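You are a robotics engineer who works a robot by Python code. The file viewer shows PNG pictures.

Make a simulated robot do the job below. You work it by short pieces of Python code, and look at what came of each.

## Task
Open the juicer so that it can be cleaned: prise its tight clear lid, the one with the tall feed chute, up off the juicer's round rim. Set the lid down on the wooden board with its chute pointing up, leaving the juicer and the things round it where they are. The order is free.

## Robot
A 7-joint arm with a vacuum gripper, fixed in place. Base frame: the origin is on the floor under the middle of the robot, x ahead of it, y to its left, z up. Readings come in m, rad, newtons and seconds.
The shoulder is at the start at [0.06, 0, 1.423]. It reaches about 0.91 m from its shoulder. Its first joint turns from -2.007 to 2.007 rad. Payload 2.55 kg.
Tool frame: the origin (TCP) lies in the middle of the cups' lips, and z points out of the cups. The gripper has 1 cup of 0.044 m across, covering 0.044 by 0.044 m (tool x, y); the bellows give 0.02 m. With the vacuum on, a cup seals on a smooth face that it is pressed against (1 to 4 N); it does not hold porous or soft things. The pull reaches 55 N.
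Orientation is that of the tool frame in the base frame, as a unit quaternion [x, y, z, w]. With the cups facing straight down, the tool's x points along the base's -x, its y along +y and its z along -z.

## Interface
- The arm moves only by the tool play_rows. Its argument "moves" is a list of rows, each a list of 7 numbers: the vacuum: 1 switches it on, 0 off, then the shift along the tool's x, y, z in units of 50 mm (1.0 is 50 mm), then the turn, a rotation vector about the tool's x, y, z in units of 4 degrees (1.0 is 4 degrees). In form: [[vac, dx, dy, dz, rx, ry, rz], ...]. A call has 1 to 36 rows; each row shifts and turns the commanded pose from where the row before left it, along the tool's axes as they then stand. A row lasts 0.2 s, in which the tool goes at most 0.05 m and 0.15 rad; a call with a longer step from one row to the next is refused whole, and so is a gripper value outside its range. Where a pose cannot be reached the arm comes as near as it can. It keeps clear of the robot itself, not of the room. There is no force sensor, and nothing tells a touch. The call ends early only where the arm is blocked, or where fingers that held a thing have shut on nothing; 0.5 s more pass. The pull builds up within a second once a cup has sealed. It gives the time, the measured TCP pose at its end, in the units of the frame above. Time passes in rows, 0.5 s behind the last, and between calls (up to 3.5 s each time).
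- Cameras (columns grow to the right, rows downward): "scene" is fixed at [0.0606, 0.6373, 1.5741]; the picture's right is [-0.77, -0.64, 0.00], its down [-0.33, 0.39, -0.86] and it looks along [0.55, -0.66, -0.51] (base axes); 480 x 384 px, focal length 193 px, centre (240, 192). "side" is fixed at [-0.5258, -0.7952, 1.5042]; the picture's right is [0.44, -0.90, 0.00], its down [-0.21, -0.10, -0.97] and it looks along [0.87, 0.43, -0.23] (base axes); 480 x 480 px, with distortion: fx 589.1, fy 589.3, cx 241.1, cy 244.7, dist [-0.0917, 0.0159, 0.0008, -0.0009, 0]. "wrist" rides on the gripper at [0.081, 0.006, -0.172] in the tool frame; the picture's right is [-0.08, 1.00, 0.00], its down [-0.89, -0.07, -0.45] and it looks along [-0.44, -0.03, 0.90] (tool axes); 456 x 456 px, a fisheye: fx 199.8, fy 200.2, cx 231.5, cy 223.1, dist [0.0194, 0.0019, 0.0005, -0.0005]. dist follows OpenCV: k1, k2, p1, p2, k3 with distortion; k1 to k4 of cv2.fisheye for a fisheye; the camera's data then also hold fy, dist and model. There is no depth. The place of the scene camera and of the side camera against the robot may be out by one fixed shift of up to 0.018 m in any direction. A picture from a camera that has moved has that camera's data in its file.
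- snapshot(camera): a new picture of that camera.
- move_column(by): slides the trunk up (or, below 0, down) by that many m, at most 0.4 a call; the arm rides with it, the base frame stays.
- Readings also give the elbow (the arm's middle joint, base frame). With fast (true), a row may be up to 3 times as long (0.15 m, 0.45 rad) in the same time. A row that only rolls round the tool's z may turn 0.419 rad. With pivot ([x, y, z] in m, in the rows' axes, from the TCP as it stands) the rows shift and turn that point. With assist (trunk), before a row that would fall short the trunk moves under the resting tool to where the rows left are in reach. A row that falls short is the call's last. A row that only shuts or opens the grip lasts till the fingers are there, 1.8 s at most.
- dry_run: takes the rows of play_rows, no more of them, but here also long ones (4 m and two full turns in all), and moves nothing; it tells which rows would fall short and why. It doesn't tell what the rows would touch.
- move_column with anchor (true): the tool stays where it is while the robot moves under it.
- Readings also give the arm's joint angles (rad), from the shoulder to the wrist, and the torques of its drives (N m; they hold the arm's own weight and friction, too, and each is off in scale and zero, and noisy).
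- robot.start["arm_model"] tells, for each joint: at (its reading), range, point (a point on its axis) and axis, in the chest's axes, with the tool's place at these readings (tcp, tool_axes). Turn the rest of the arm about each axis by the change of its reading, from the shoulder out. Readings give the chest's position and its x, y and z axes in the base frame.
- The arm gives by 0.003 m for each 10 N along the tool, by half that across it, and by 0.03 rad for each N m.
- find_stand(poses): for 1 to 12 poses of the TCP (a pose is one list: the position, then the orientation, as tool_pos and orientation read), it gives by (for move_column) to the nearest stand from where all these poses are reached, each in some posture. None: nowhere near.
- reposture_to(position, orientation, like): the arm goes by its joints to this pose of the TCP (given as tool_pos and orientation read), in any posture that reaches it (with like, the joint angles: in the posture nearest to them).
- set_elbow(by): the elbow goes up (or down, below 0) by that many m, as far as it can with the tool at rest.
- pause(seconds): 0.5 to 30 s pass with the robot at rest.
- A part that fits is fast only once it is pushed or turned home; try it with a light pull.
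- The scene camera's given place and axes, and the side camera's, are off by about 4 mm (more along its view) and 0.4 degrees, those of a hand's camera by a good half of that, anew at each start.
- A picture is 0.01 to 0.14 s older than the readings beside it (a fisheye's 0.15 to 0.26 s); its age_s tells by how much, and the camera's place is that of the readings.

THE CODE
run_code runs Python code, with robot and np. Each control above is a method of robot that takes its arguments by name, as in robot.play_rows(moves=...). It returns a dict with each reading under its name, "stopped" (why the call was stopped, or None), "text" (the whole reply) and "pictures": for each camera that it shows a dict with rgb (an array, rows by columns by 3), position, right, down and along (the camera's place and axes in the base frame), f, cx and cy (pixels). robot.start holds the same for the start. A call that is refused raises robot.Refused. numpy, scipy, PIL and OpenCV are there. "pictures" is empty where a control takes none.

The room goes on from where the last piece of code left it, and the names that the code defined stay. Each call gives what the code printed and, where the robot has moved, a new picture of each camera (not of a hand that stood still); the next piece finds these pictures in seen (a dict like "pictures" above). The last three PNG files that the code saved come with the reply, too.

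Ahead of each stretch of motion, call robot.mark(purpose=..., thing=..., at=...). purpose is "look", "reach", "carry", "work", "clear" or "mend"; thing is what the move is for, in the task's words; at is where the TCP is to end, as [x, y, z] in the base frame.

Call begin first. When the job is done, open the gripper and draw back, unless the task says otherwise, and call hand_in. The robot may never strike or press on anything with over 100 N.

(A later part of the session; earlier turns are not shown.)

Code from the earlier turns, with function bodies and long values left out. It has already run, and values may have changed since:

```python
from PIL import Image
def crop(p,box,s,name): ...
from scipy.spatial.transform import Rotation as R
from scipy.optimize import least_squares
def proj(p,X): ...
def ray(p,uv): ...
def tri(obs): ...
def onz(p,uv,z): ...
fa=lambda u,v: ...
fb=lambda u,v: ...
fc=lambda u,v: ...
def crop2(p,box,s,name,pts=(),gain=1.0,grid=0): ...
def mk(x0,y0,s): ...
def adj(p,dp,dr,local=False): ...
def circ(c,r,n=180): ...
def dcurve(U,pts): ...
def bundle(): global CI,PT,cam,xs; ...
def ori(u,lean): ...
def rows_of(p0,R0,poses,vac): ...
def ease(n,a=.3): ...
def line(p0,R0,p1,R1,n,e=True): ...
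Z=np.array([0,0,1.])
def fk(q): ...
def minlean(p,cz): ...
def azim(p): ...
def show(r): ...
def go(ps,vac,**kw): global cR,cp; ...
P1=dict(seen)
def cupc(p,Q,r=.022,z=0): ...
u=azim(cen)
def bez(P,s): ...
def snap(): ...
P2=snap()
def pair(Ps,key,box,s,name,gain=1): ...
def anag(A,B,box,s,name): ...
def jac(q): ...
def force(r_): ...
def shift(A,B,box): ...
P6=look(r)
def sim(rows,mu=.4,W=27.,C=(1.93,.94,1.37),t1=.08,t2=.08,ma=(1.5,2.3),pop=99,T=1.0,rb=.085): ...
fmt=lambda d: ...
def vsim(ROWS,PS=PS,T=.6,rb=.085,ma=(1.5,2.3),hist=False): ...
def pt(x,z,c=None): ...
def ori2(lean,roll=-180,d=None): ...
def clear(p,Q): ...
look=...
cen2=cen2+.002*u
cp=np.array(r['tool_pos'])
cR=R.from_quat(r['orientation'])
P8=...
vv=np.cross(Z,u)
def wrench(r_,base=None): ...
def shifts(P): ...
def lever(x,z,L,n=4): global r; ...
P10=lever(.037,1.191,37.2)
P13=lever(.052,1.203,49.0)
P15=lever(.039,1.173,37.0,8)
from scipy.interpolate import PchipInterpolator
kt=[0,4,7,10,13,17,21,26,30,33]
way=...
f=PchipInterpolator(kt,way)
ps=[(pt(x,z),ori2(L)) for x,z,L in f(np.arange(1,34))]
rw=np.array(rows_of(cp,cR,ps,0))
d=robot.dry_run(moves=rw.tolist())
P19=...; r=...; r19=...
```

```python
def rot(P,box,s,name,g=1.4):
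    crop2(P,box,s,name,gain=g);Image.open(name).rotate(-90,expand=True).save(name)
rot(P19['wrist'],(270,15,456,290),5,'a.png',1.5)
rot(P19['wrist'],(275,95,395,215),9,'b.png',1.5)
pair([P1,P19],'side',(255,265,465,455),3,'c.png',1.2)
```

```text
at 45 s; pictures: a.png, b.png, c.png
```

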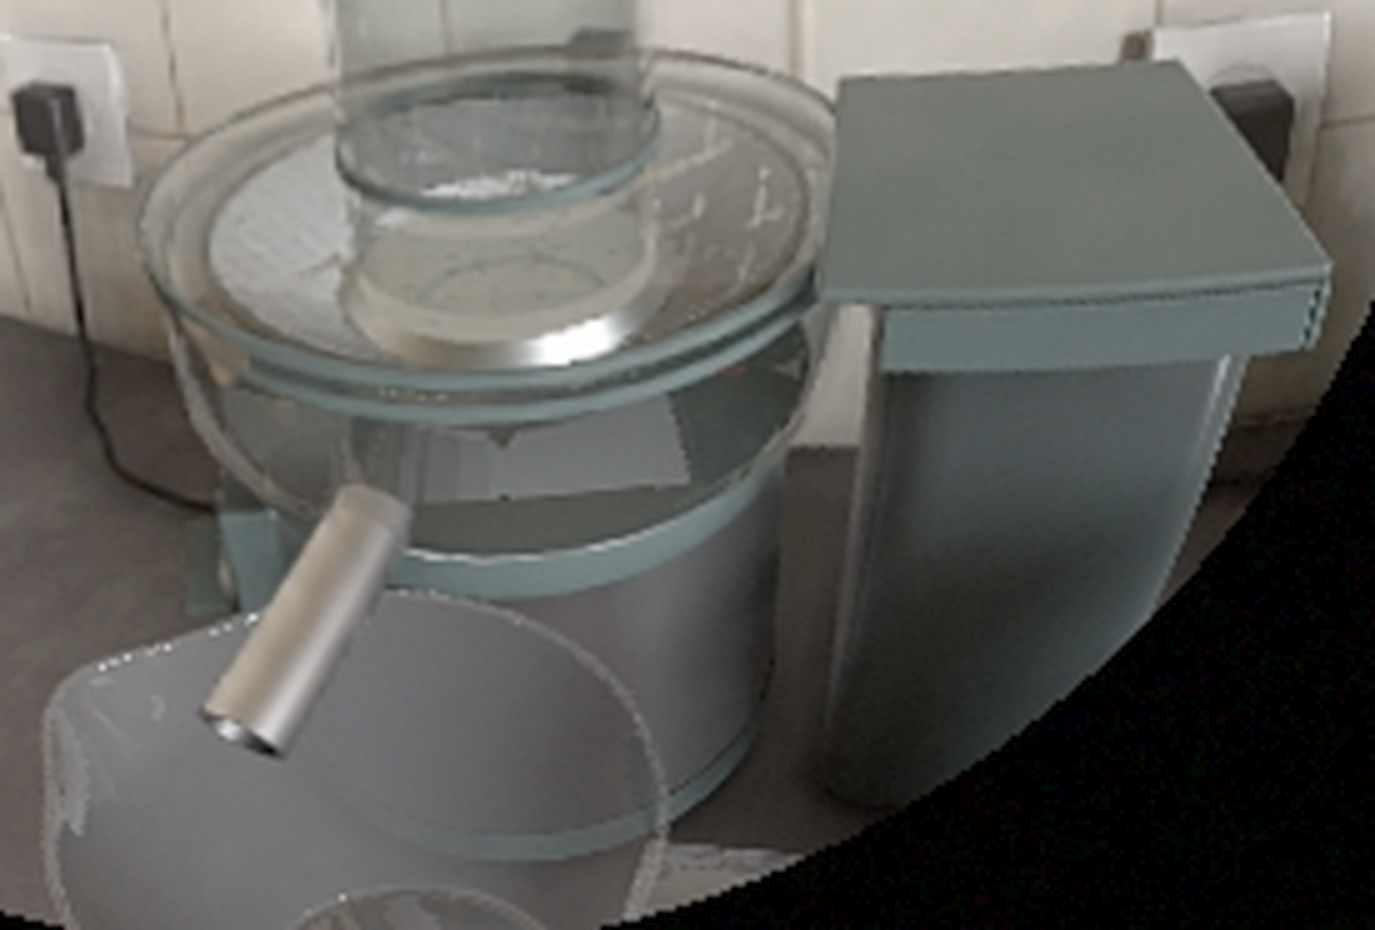

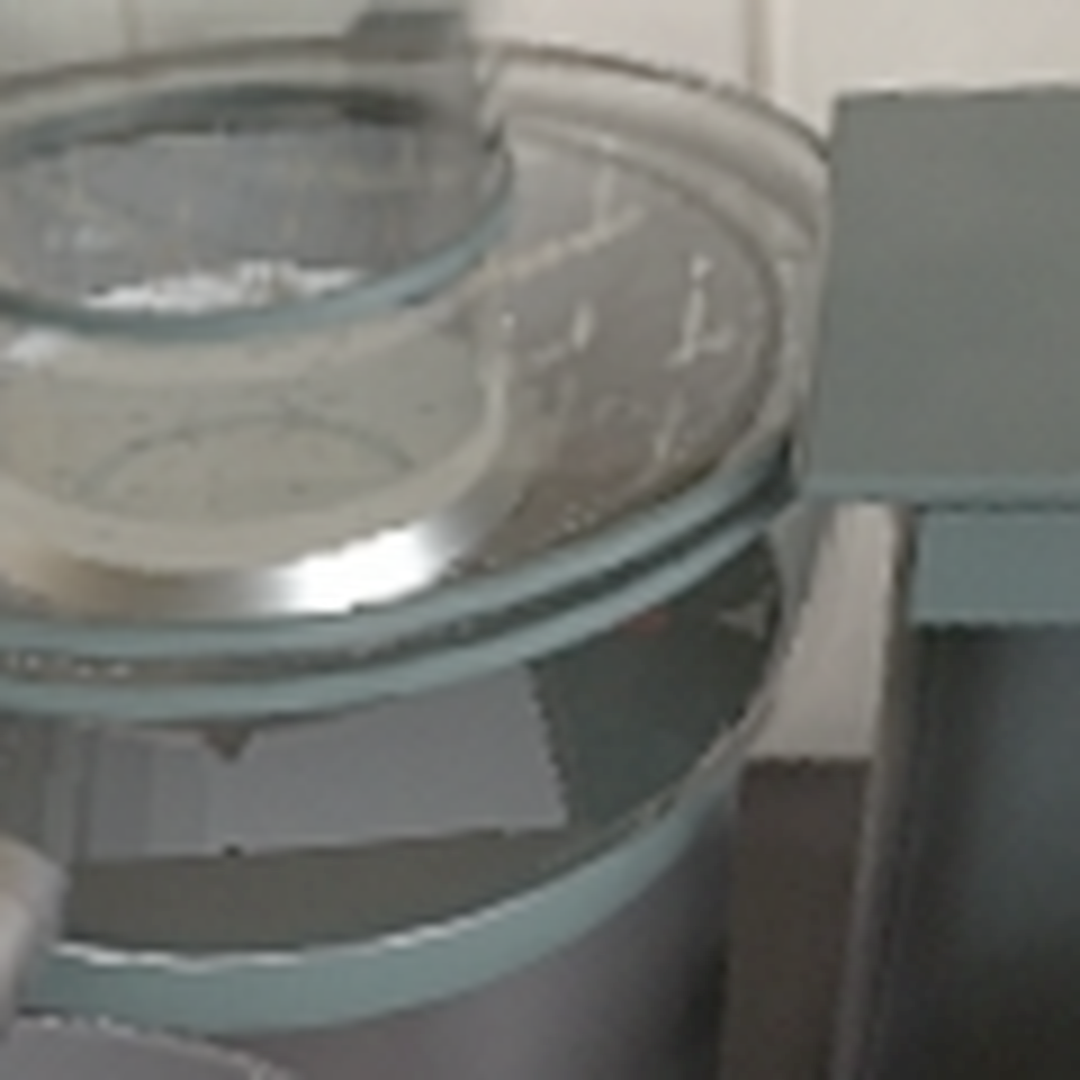

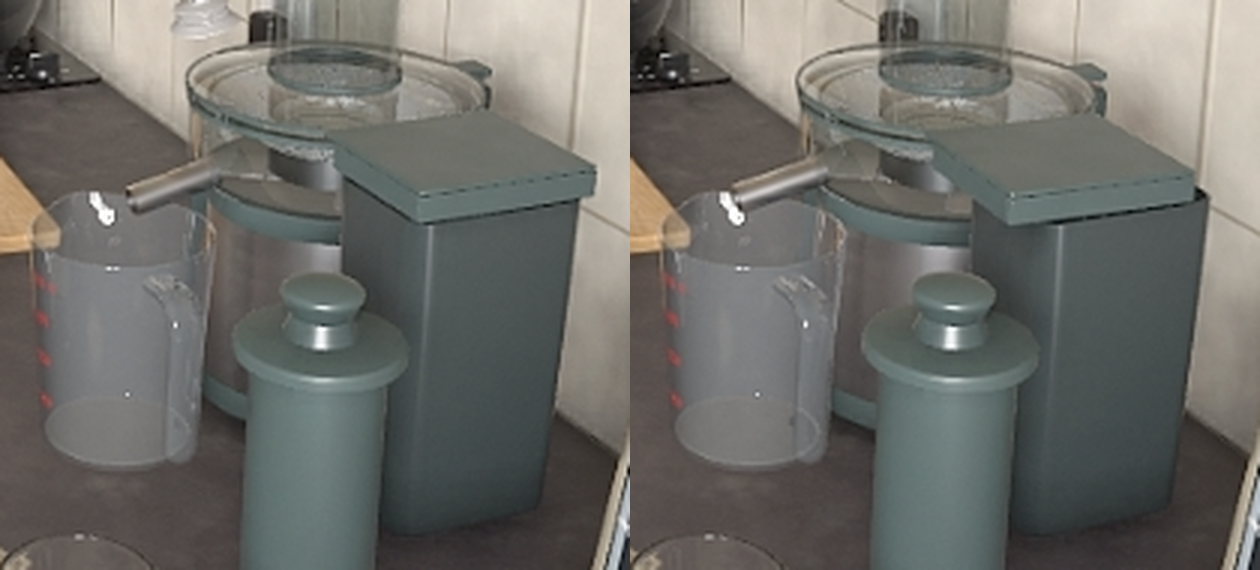

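```python
cen2=cen2+.0025*vv
cp=np.array(r['tool_pos']);cR=R.from_quat(r['orientation'])
ps=line(cp,cR,pt(-.036,1.233),ori2(87),6);ps+=[ps[-1]]*2
robot.mark(purpose='reach',thing="the lid's feed chute",at=[float(x) for x in ps[-1][0]])
r=go(ps,1)
def force2(r_,base):
    q=np.array(r_['joint angles']);J=jac(q);dt=np.array(r_['joint torques'])-np.array(base['joint torques'])
    F=np.linalg.lstsq(J[:3].T,dt,rcond=None)[0];tp=np.array(r_['tool_pos']);az=R.from_quat(r_['orientation']).apply([0,0,1])
    print('push u,v,z',np.round([F@u,F@vv,F[2]],1),'res',(dt-J[:3].T@F).round(1))
    print('x %.4f v %.4f z %.4f lean %.1f'%((tp-cen2)@u,(tp-cen2)@vv,tp[2],np.degrees(np.arctan2(az@u,-az[2]))))
force2(r,r19);P20=look(r);shifts(P20);r20=r
```

```text
{'stopped': None, 'time': 46.9, 'tool_pos': [0.5453, -0.4863, 1.2342], 'orientation': [-0.278, 0.674, -0.632, 0.262], 'joint angles': [0.784, 0.78, 0.559, 1.408, 0.005, -1.105, -1.573], 'joint torques': [-3.01, -22.67, -26.13, -20.42, -1.09, -1.61, 0.01], 'chest position': [-0.01, 0.0085, 1.4131]}
err [-0.0054  0.0037  0.0012] [0.53 0.38 0.07]
push u,v,z [59.6  4.1 -2.3] res [ 0.1  0.1  0.1 -0.1 -0.2 -0.2  0. ]
x -0.0424 v -0.0012 z 1.2342 lean 86.4
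{'ctopL': (-6.25, 0.25, 0.95), 'ctopR': (-6.25, 0.125, 0.97), 'collarR': (-6.125, 0.25, 0.97), 'tab': (-4.875, 1.0, 0.96), 'rimL': (-6.25, 0.25, 0.96), 'rimF': (-6.75, 0.25, 0.92), 'hoodC': (-12.0, 0.75, 0.75), 'hoodR': (-5.5, 9.25, 0.92), 'band': (-5.75, 0.5, 0.8)}
at 47 s; pictures: scene, wrist, side, b.png, c.png
```

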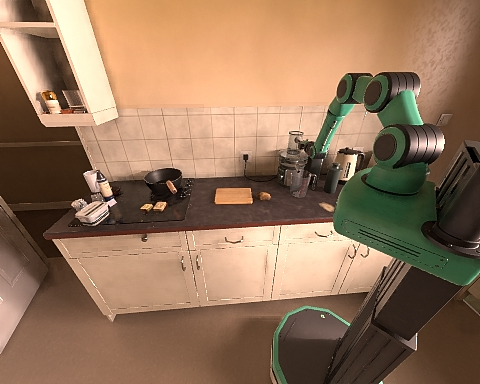

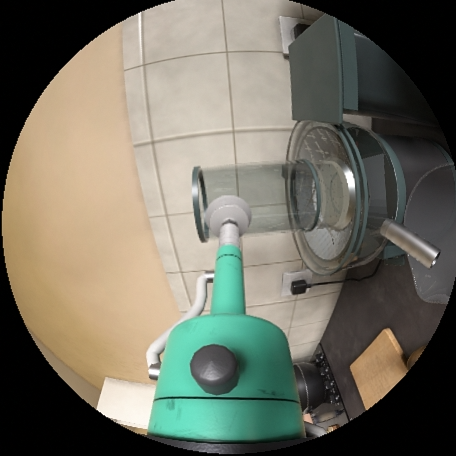

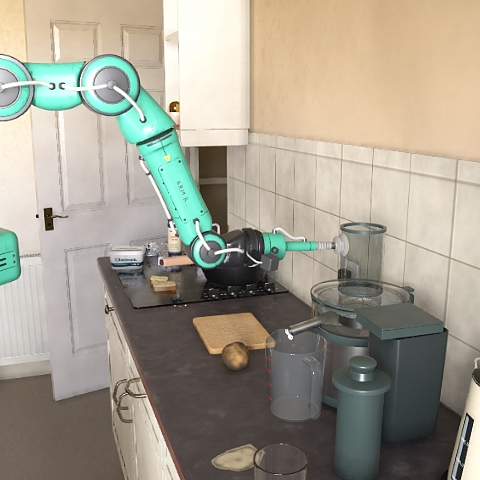

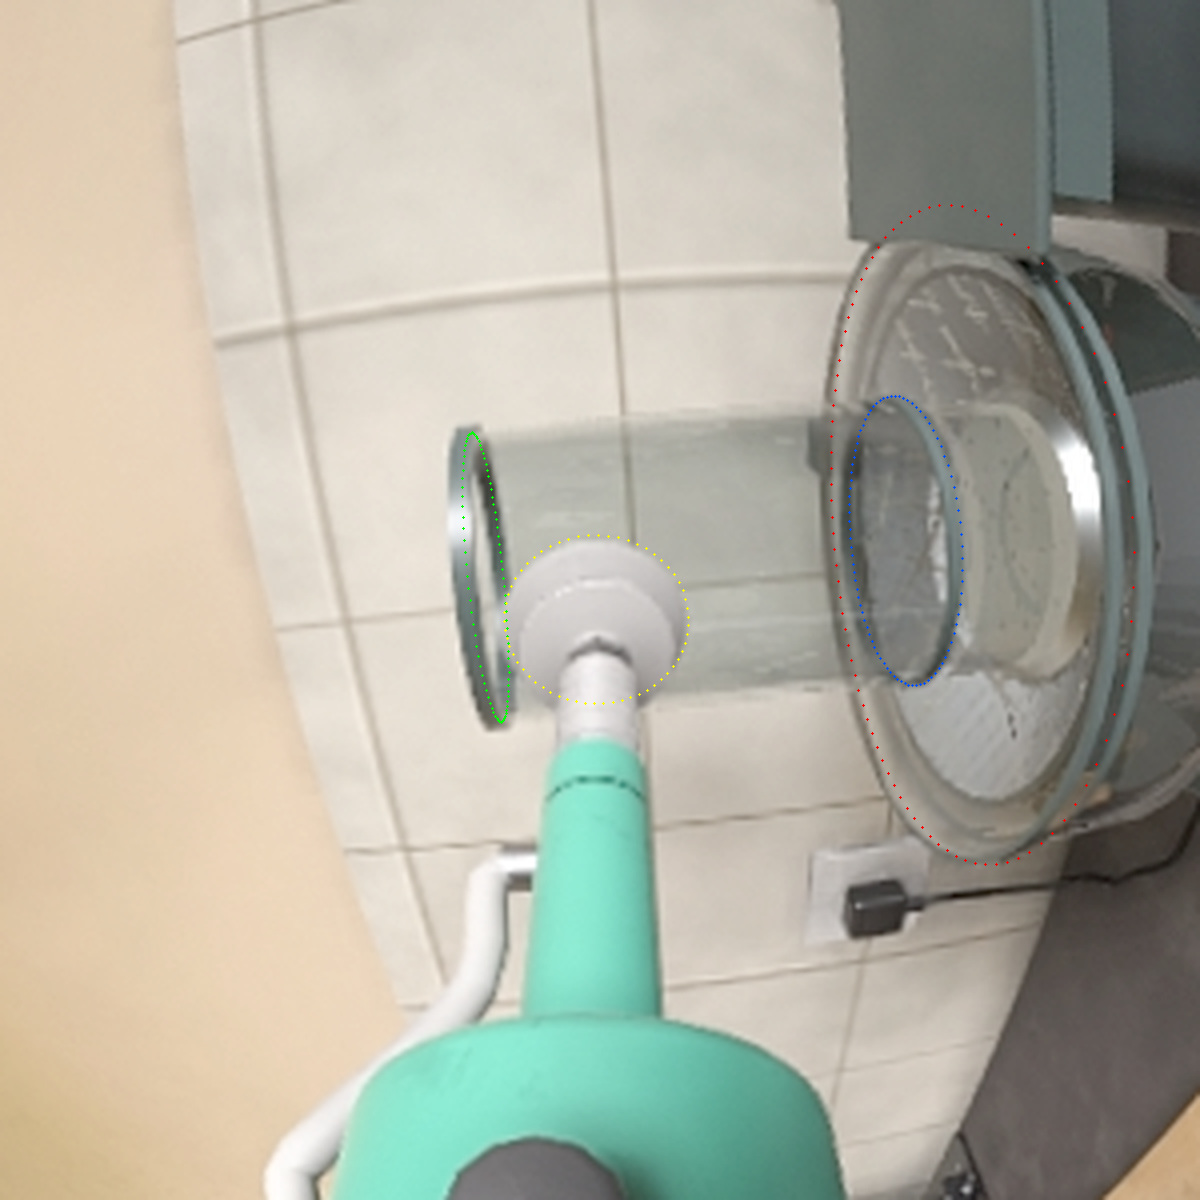

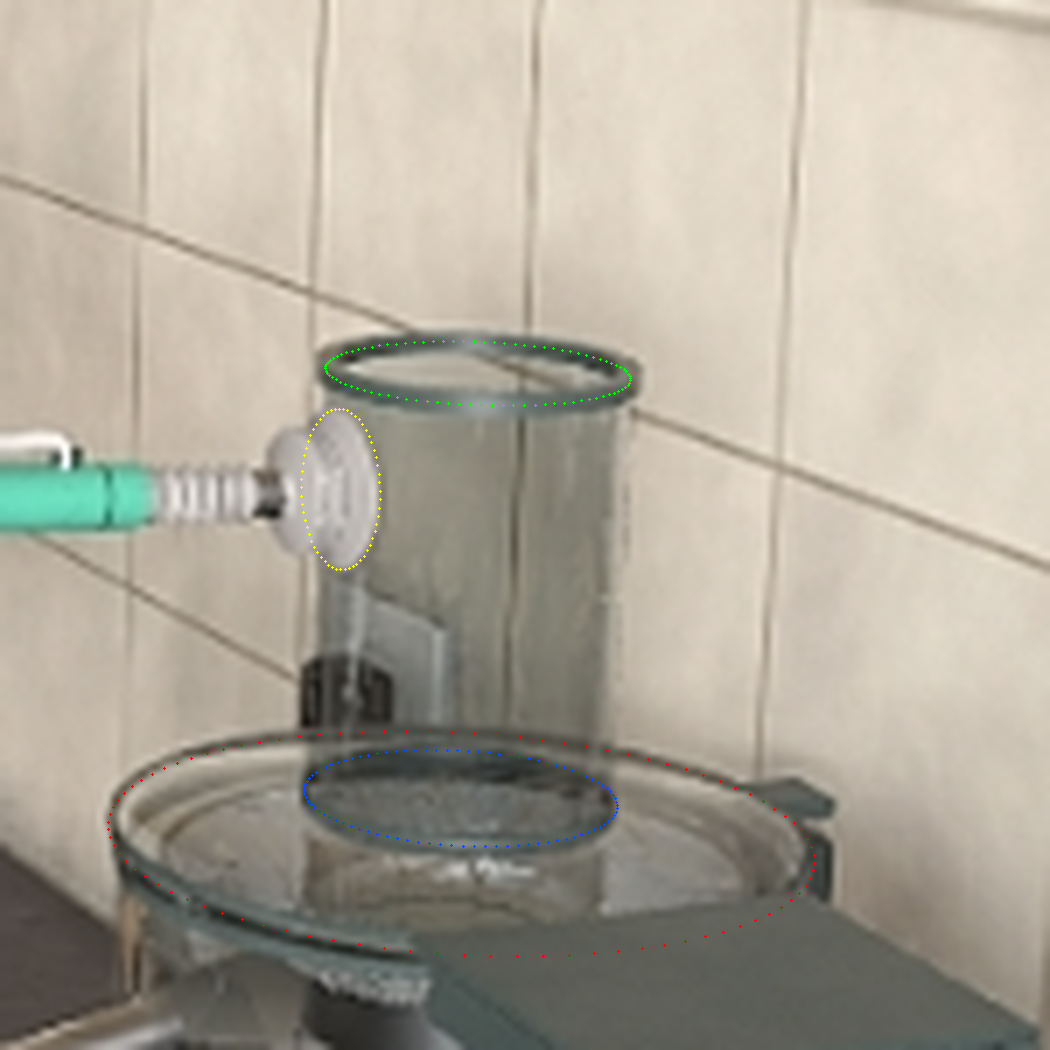

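```python
def step(x,z,L,n=5,v=0,vac=1,purpose='work'):
    global r
    ps=line(cp,cR,pt(x,z)+v*vv,ori2(L),n)
    d=robot.dry_run(moves=rows_of(cp,cR,ps,vac));print(d['text'])
    robot.mark(purpose=purpose,thing="the juicer's clear lid",at=[float(x) for x in ps[-1][0]])
    r=go(ps,vac);force2(r,r19);P=look(r)
    print({k:shift(P19['side'],P['side'],b) for k,b in bx.items()});return P
bx={'ctopR':(377,222,390,235),'collarR':(372,281,386,298),'tab':(399,283,416,293),'rimL':(308,292,323,306),'rimF':(331,304,351,317),'hoodC':(374,326,388,341),'band':(322,326,344,344),'spout':(296,318,318,337),'base':(322,388,336,410)}
P21=step(-.034,1.268,90,7)
```

```text
every row is in reach
{'stopped': None, 'time': 48.8, 'tool_pos': [0.5518, -0.4912, 1.267], 'orientation': [0.272, -0.653, 0.654, -0.268], 'joint angles': [0.785, 0.707, 0.569, 1.454, 0.005, -1.161, -1.578], 'joint torques': [0.14, -14.28, -10.04, -4.02, -0.02, -0.96, 0.06], 'chest position': [0.001, -0.0017, 1.4122]}
err [-0.0003  0.0002 -0.001 ] [-0.2   0.27  0.04]
push u,v,z [-0.7 -0.5  1.2] res [ 0.1 -0.3  0.3 -0.2 -0.2  0.2  0.1]
x -0.0344 v -0.0001 z 1.2670 lean 90.0
{'ctopR': (8.125, 1.5, 0.98), 'collarR': (7.875, 1.875, 0.94), 'tab': (12.0, 5.0, 0.78), 'rimL': (7.0, 1.5, 0.68), 'rimF': (-0.5, -0.125, 0.85), 'hoodC': (-6.875, -11.5, 0.57), 'band': (0.0, 0.0, 0.99), 'spout': (0.0, 0.0, 1.0), 'base': (0.125, 0.0, 1.0)}
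at 49 s; pictures: scene, wrist, side, b.png, c.png
```

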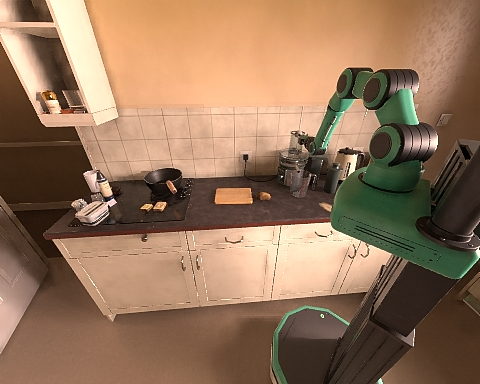

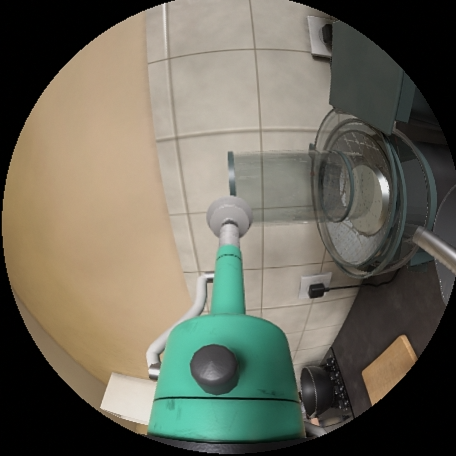

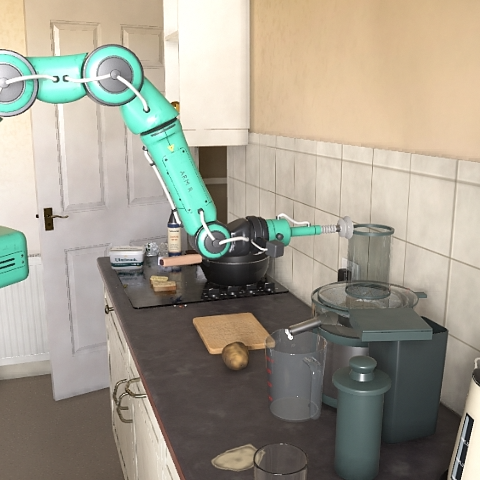

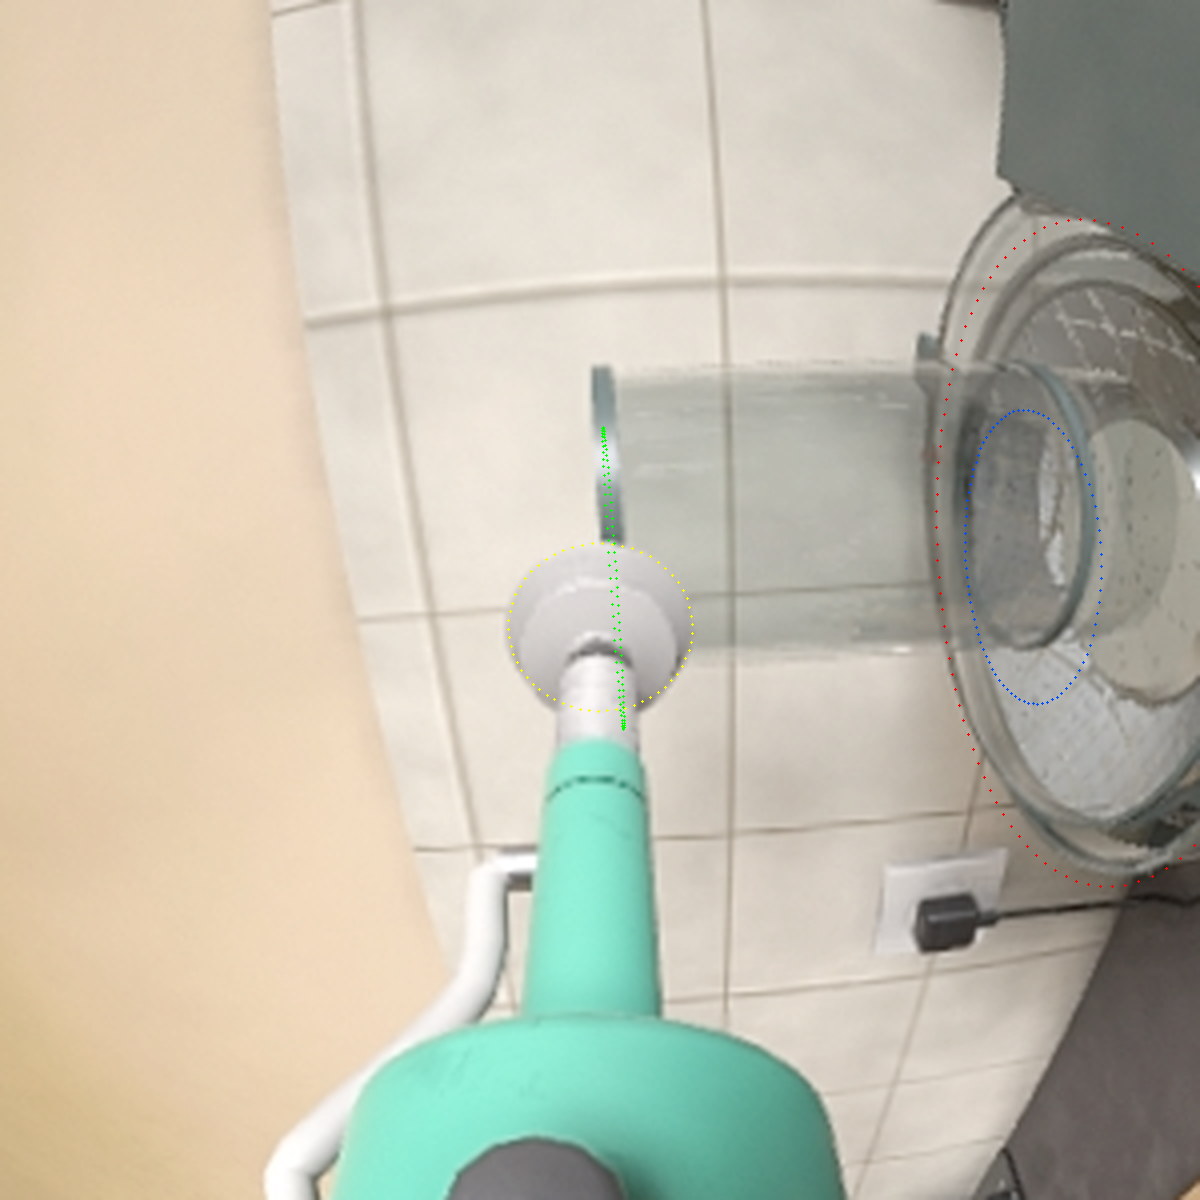

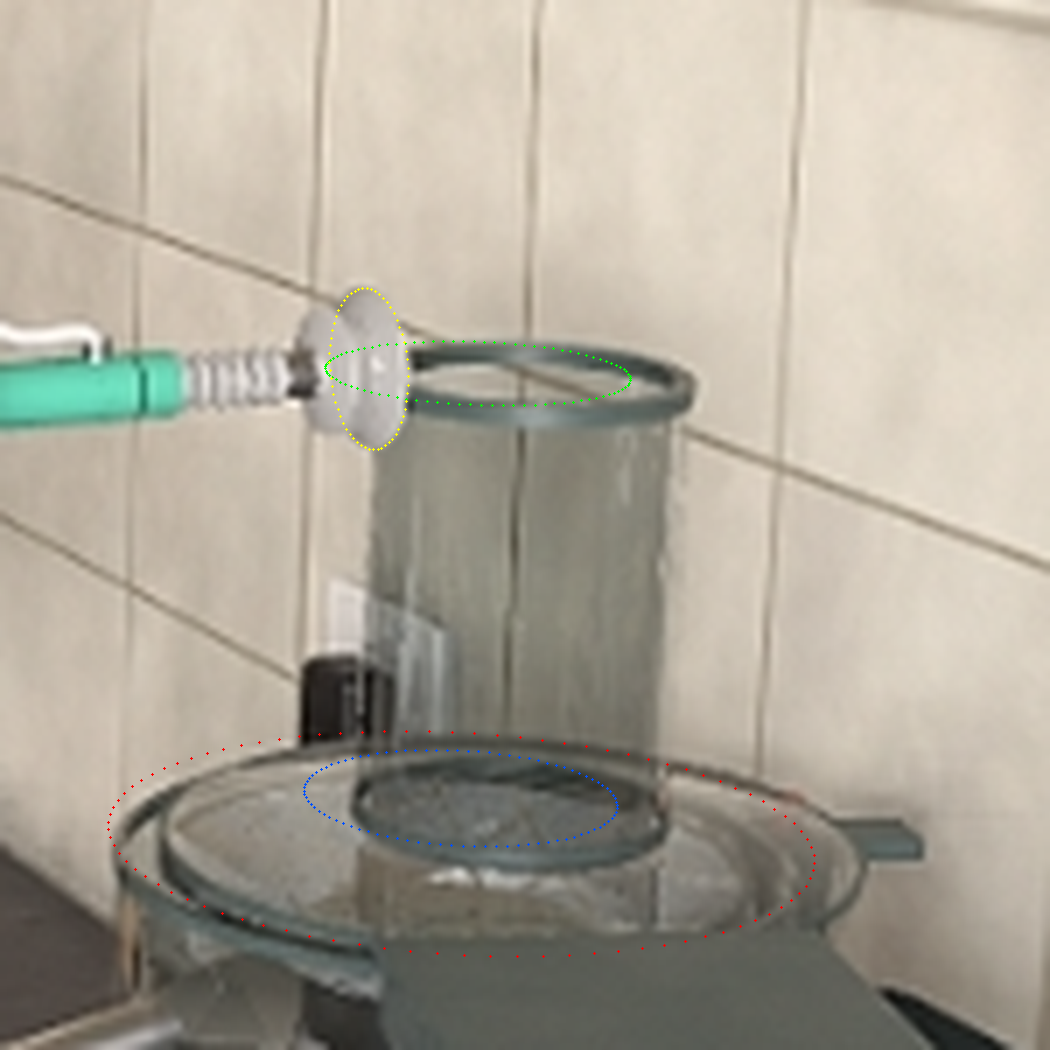

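```python
r21=r
crop2(P21['side'],(300,210,450,350),8,'a.png',gain=1.1)
crop2(P21['wrist'],(215,90,425,290),6,'b.png',gain=1.5)
pair([P19,P21],'scene',(268,120,338,190),9,'c.png',1.2)
```

```text
at 49 s; pictures: a.png, b.png, c.png
```

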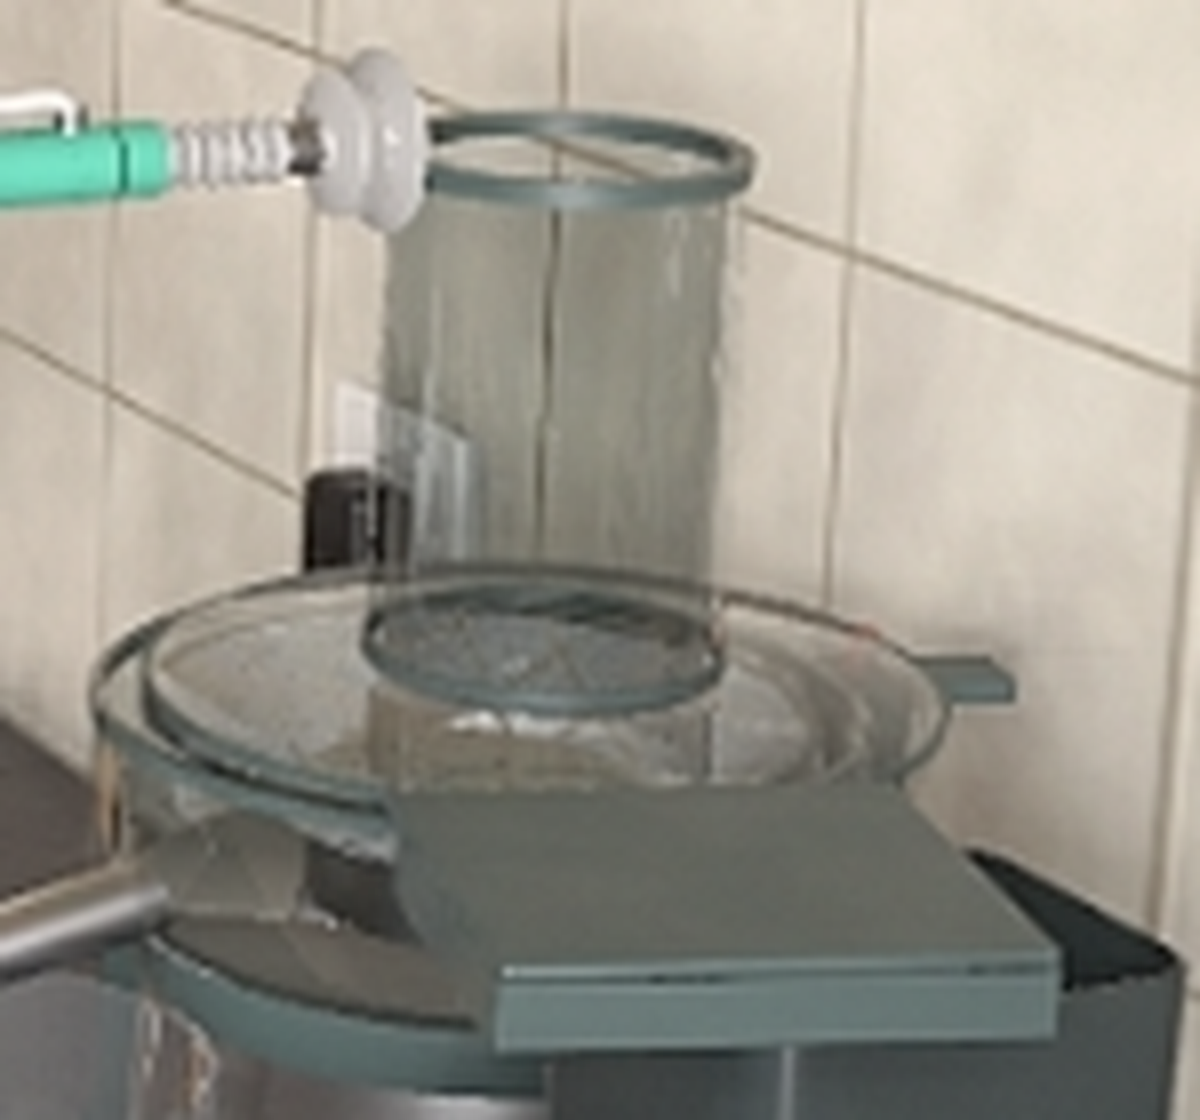

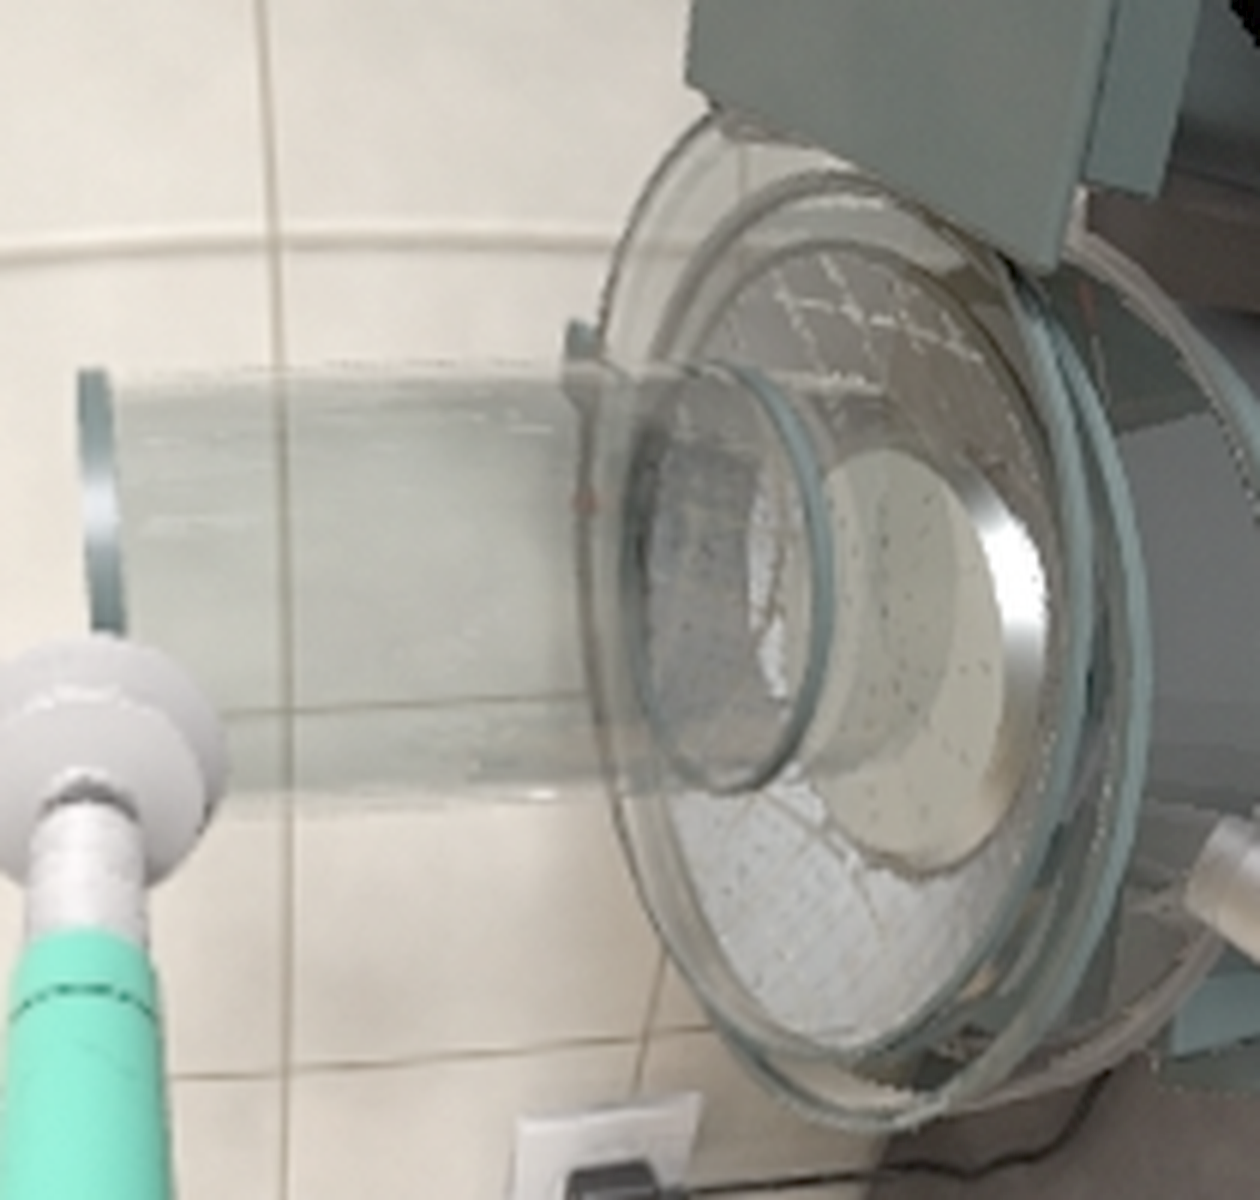

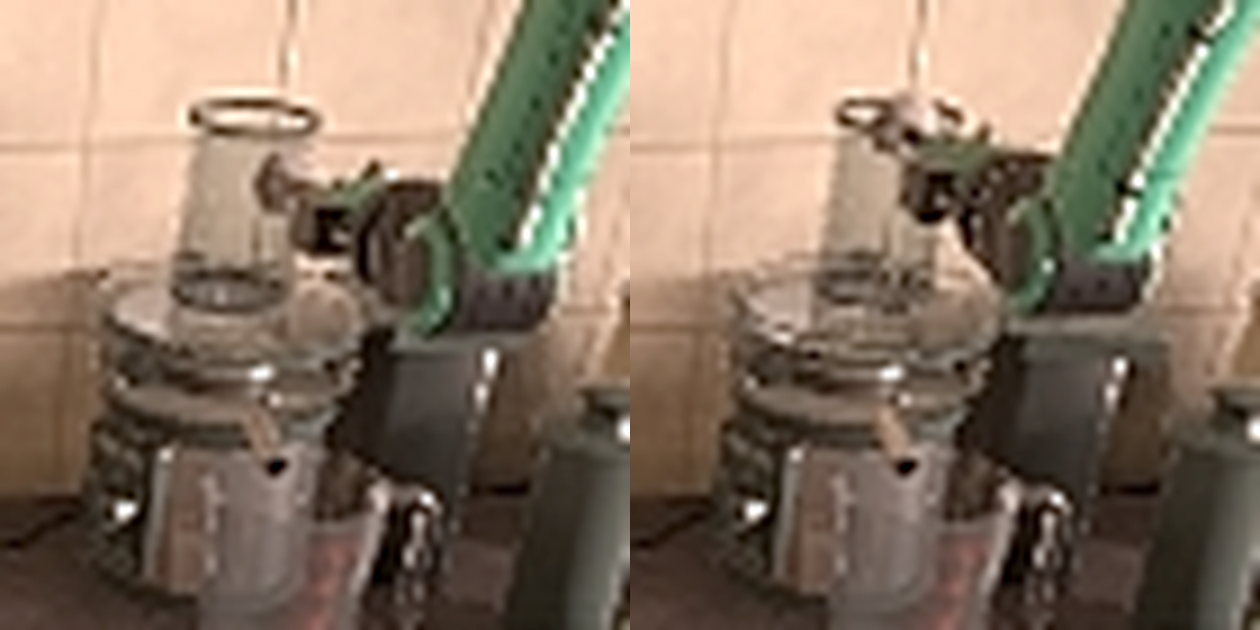

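```python
sa=mk(300,210,8);wa=mk(215,90,6);S21=cam('S',P21['side']);W21=cam('W',P21['wrist'])
obs=[(S21,.0416,.1228,sa([(440,128),(560,122),(680,134),(745,165),(700,186),(570,197),(450,184)])),
(W21,.0416,.1228,wa([(93,385),(99,500),(108,620)])),
(S21,.0438,0,sa([(370,642),(430,606),(550,594),(660,615),(716,660),(660,695),(560,705),(440,688)])),
(W21,.0438,0,wa([(705,363),(780,415),(820,530),(818,670),(780,765),(725,790),(665,740),(630,600),(645,440)])),
(S21,None,None,sa([(145,680),(175,630),(260,590),(500,566),(680,578),(800,605),(900,650),(946,715),(915,765),(170,732),(260,778),(360,803)])),
(W21,None,None,wa([(710,118),(640,215),(600,350),(583,580),(608,790),(660,935),(740,1025),(850,1052),(960,985),(1040,840),(1078,650),(1070,470),(1030,320)]))]
def res(x):
    Q=R.from_rotvec([x[3],x[4],0]);o=[]
    for c,rr,zz,pts in obs:
        o.append(dcurve(proj(c,x[:3]+Q.apply(circ([0,0,x[6] if zz is None else zz],x[5] if rr is None else rr))),pts))
    return np.concatenate(o)
s=least_squares(res,np.r_[pt(.01,1.14)-.012*vv,0,0,.097,-.008],x_scale=.01);x=s.x
print(x.round(4),np.degrees(x[3:5]),np.abs(s.fun).max(),'u,v',(x[:3]-cen2)@u,(x[:3]-cen2)@vv)
cen3=np.r_[x[:2],0];Q3=R.from_rotvec([x[3],x[4],0])
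hood=[onz(S21,sa([a])[0],1.134) for a in((385,795),(500,965),(1058,955),(900,785))]
for h_ in hood:print(((h_-cen3)@u).round(3),((h_-cen3)@vv).round(3))
hd=(hood[1]+hood[2])/2-(hood[0]+hood[3])/2;print('hood dir',np.degrees(np.arctan2(hd[1],hd[0])))
u3=azim(cen3)
for a in(0,15,25,35):
    g3=cen3+.071*R.from_rotvec([0,0,np.radians(a)]).apply(-u3)+1.134*Z
    print(a,g3.round(3),[minlean(g3+.003*u3+dz*Z,1.4122)[0] for dz in(-.005,.03,.06)],[minlean(g3+.003*u3+dz*Z,1.437)[0] for dz in(-.005,.03,.06)])
print(r['text'])
ov=[circ([x[0],x[1],z_],.041,60) for z_ in(1.11,1.10,1.09)]
crop2(W21,(295,130,415,250),9,'b.png',ov,gain=1.2)
```

```text
[ 0.5745 -0.532   1.14   -0.0059 -0.0054  0.0972 -0.0099] [-0.33681023 -0.30683337] 1.825260432419412 u,v 0.010551533022749067 -0.01274049561221799
-0.082 -0.067
-0.109 -0.165
0.003 -0.202
0.032 -0.103
hood dir -151.01888596459867
0 [ 0.525 -0.481  1.134] [np.float64(12.2), np.float64(13.5), np.float64(14.8)] [np.float64(11.6), np.float64(12.6), np.float64(13.7)]
15 [ 0.514 -0.495  1.134] [np.float64(12.6), np.float64(13.8), np.float64(15.1)] [np.float64(11.9), np.float64(12.9), np.float64(14.0)]
25 [ 0.508 -0.507  1.134] [np.float64(13.2), np.float64(14.4), np.float64(15.7)] [np.float64(12.6), np.float64(13.5), np.float64(14.6)]
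35 [ 0.505 -0.519  1.134] [np.float64(14.1), np.float64(15.2), np.float64(16.5)] [np.float64(13.5), np.float64(14.4), np.float64(15.4)]
time: 48.8
tool_pos: [0.5518, -0.4912, 1.267]
orientation: [0.272, -0.653, 0.654, -0.268]
joint angles: [0.785, 0.707, 0.569, 1.454, 0.005, -1.161, -1.578]
joint torques: [0.14, -14.28, -10.04, -4.02, -0.02, -0.96, 0.06]
elbow: [0.2456, -0.1841, 1.5441]
joints allow a turn about the tool's z of: [4.538, -1.396]
trunk travel left (down, up): [-0.965, 0.025]
chest position: [0.001, -0.0017, 1.4122]
chest axes: [[1.0, 0.0, -0.0009], [0.0, 1.0, 0.0005], [0.0009, -0.0005, 1.0]]
at 49 s; pictures: b.png
```

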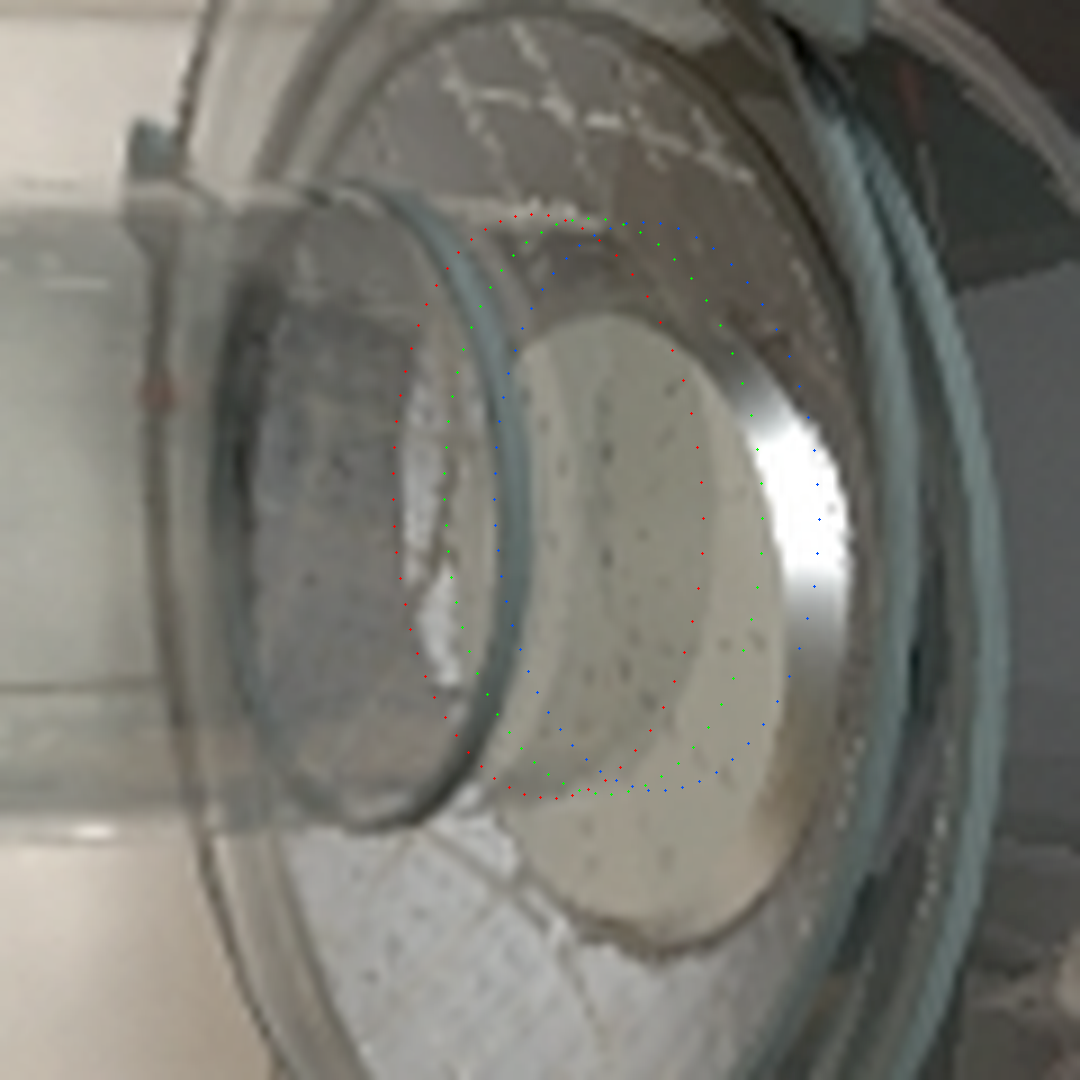

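```python
cp=np.array(r['tool_pos']);cR=R.from_quat(r['orientation'])
g3=cen3+.069*R.from_rotvec([0,0,np.radians(18)]).apply(-u3)+1.135*Z
ug=azim(g3);Rg=ori2(13.3,d=ug);ax=Rg.apply([0,0,1])
kt=[0,4,9,14,19,23,26,29]
way=np.array([np.r_[cp,90],np.r_[pt(-.06,1.263),84],np.r_[pt(-.088,1.245)-.008*vv,62],np.r_[pt(-.095,1.218)-.02*vv,38],np.r_[g3-.026*ug+.055*Z,18.5],np.r_[g3-.028*ax-.003*ug,13.5],np.r_[g3-.008*ax,13.3],np.r_[g3+.006*ax,13.3]])
f=PchipInterpolator(kt,way)
ps=[(w_[:3],ori2(w_[3],d=azim(w_[:3]))) for w_ in f(np.arange(1,30))];ps+=[ps[-1]]*2
vac=[0]*23+[1]*8
d=robot.dry_run(moves=rows_of(cp,cR,ps,vac));print(d['text'])
if d['text'].startswith('every'):
    robot.mark(purpose='reach',thing="the juicer's clear lid",at=[float(x) for x in ps[-1][0]])
    r=go(ps,vac);force(r);P22=look(r,cen3);r22=r
```

```text
every row is in reach
{'stopped': None, 'time': 55.0, 'tool_pos': [0.5106, -0.4981, 1.1363], 'orientation': [-0.358, 0.927, -0.107, 0.042], 'joint angles': [0.833, 1.265, -0.009, 0.696, -0.002, 0.963, -1.569], 'joint torques': [-2.81, 2.54, 3.73, 2.82, 0.95, -2.47, 0.08], 'chest position': [-0.0047, 0.0038, 1.4217]}
err [-0.0039  0.0026  0.0071] [ 0.13  0.02 -0.01]
 F [-14.1   8.7  37.5] along u -16.1 [-0.04 -0.36  0.48  0.01 -0.12 -0.23  0.06]
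at 55 s; pictures: scene, wrist, side, b.png, c.png
```

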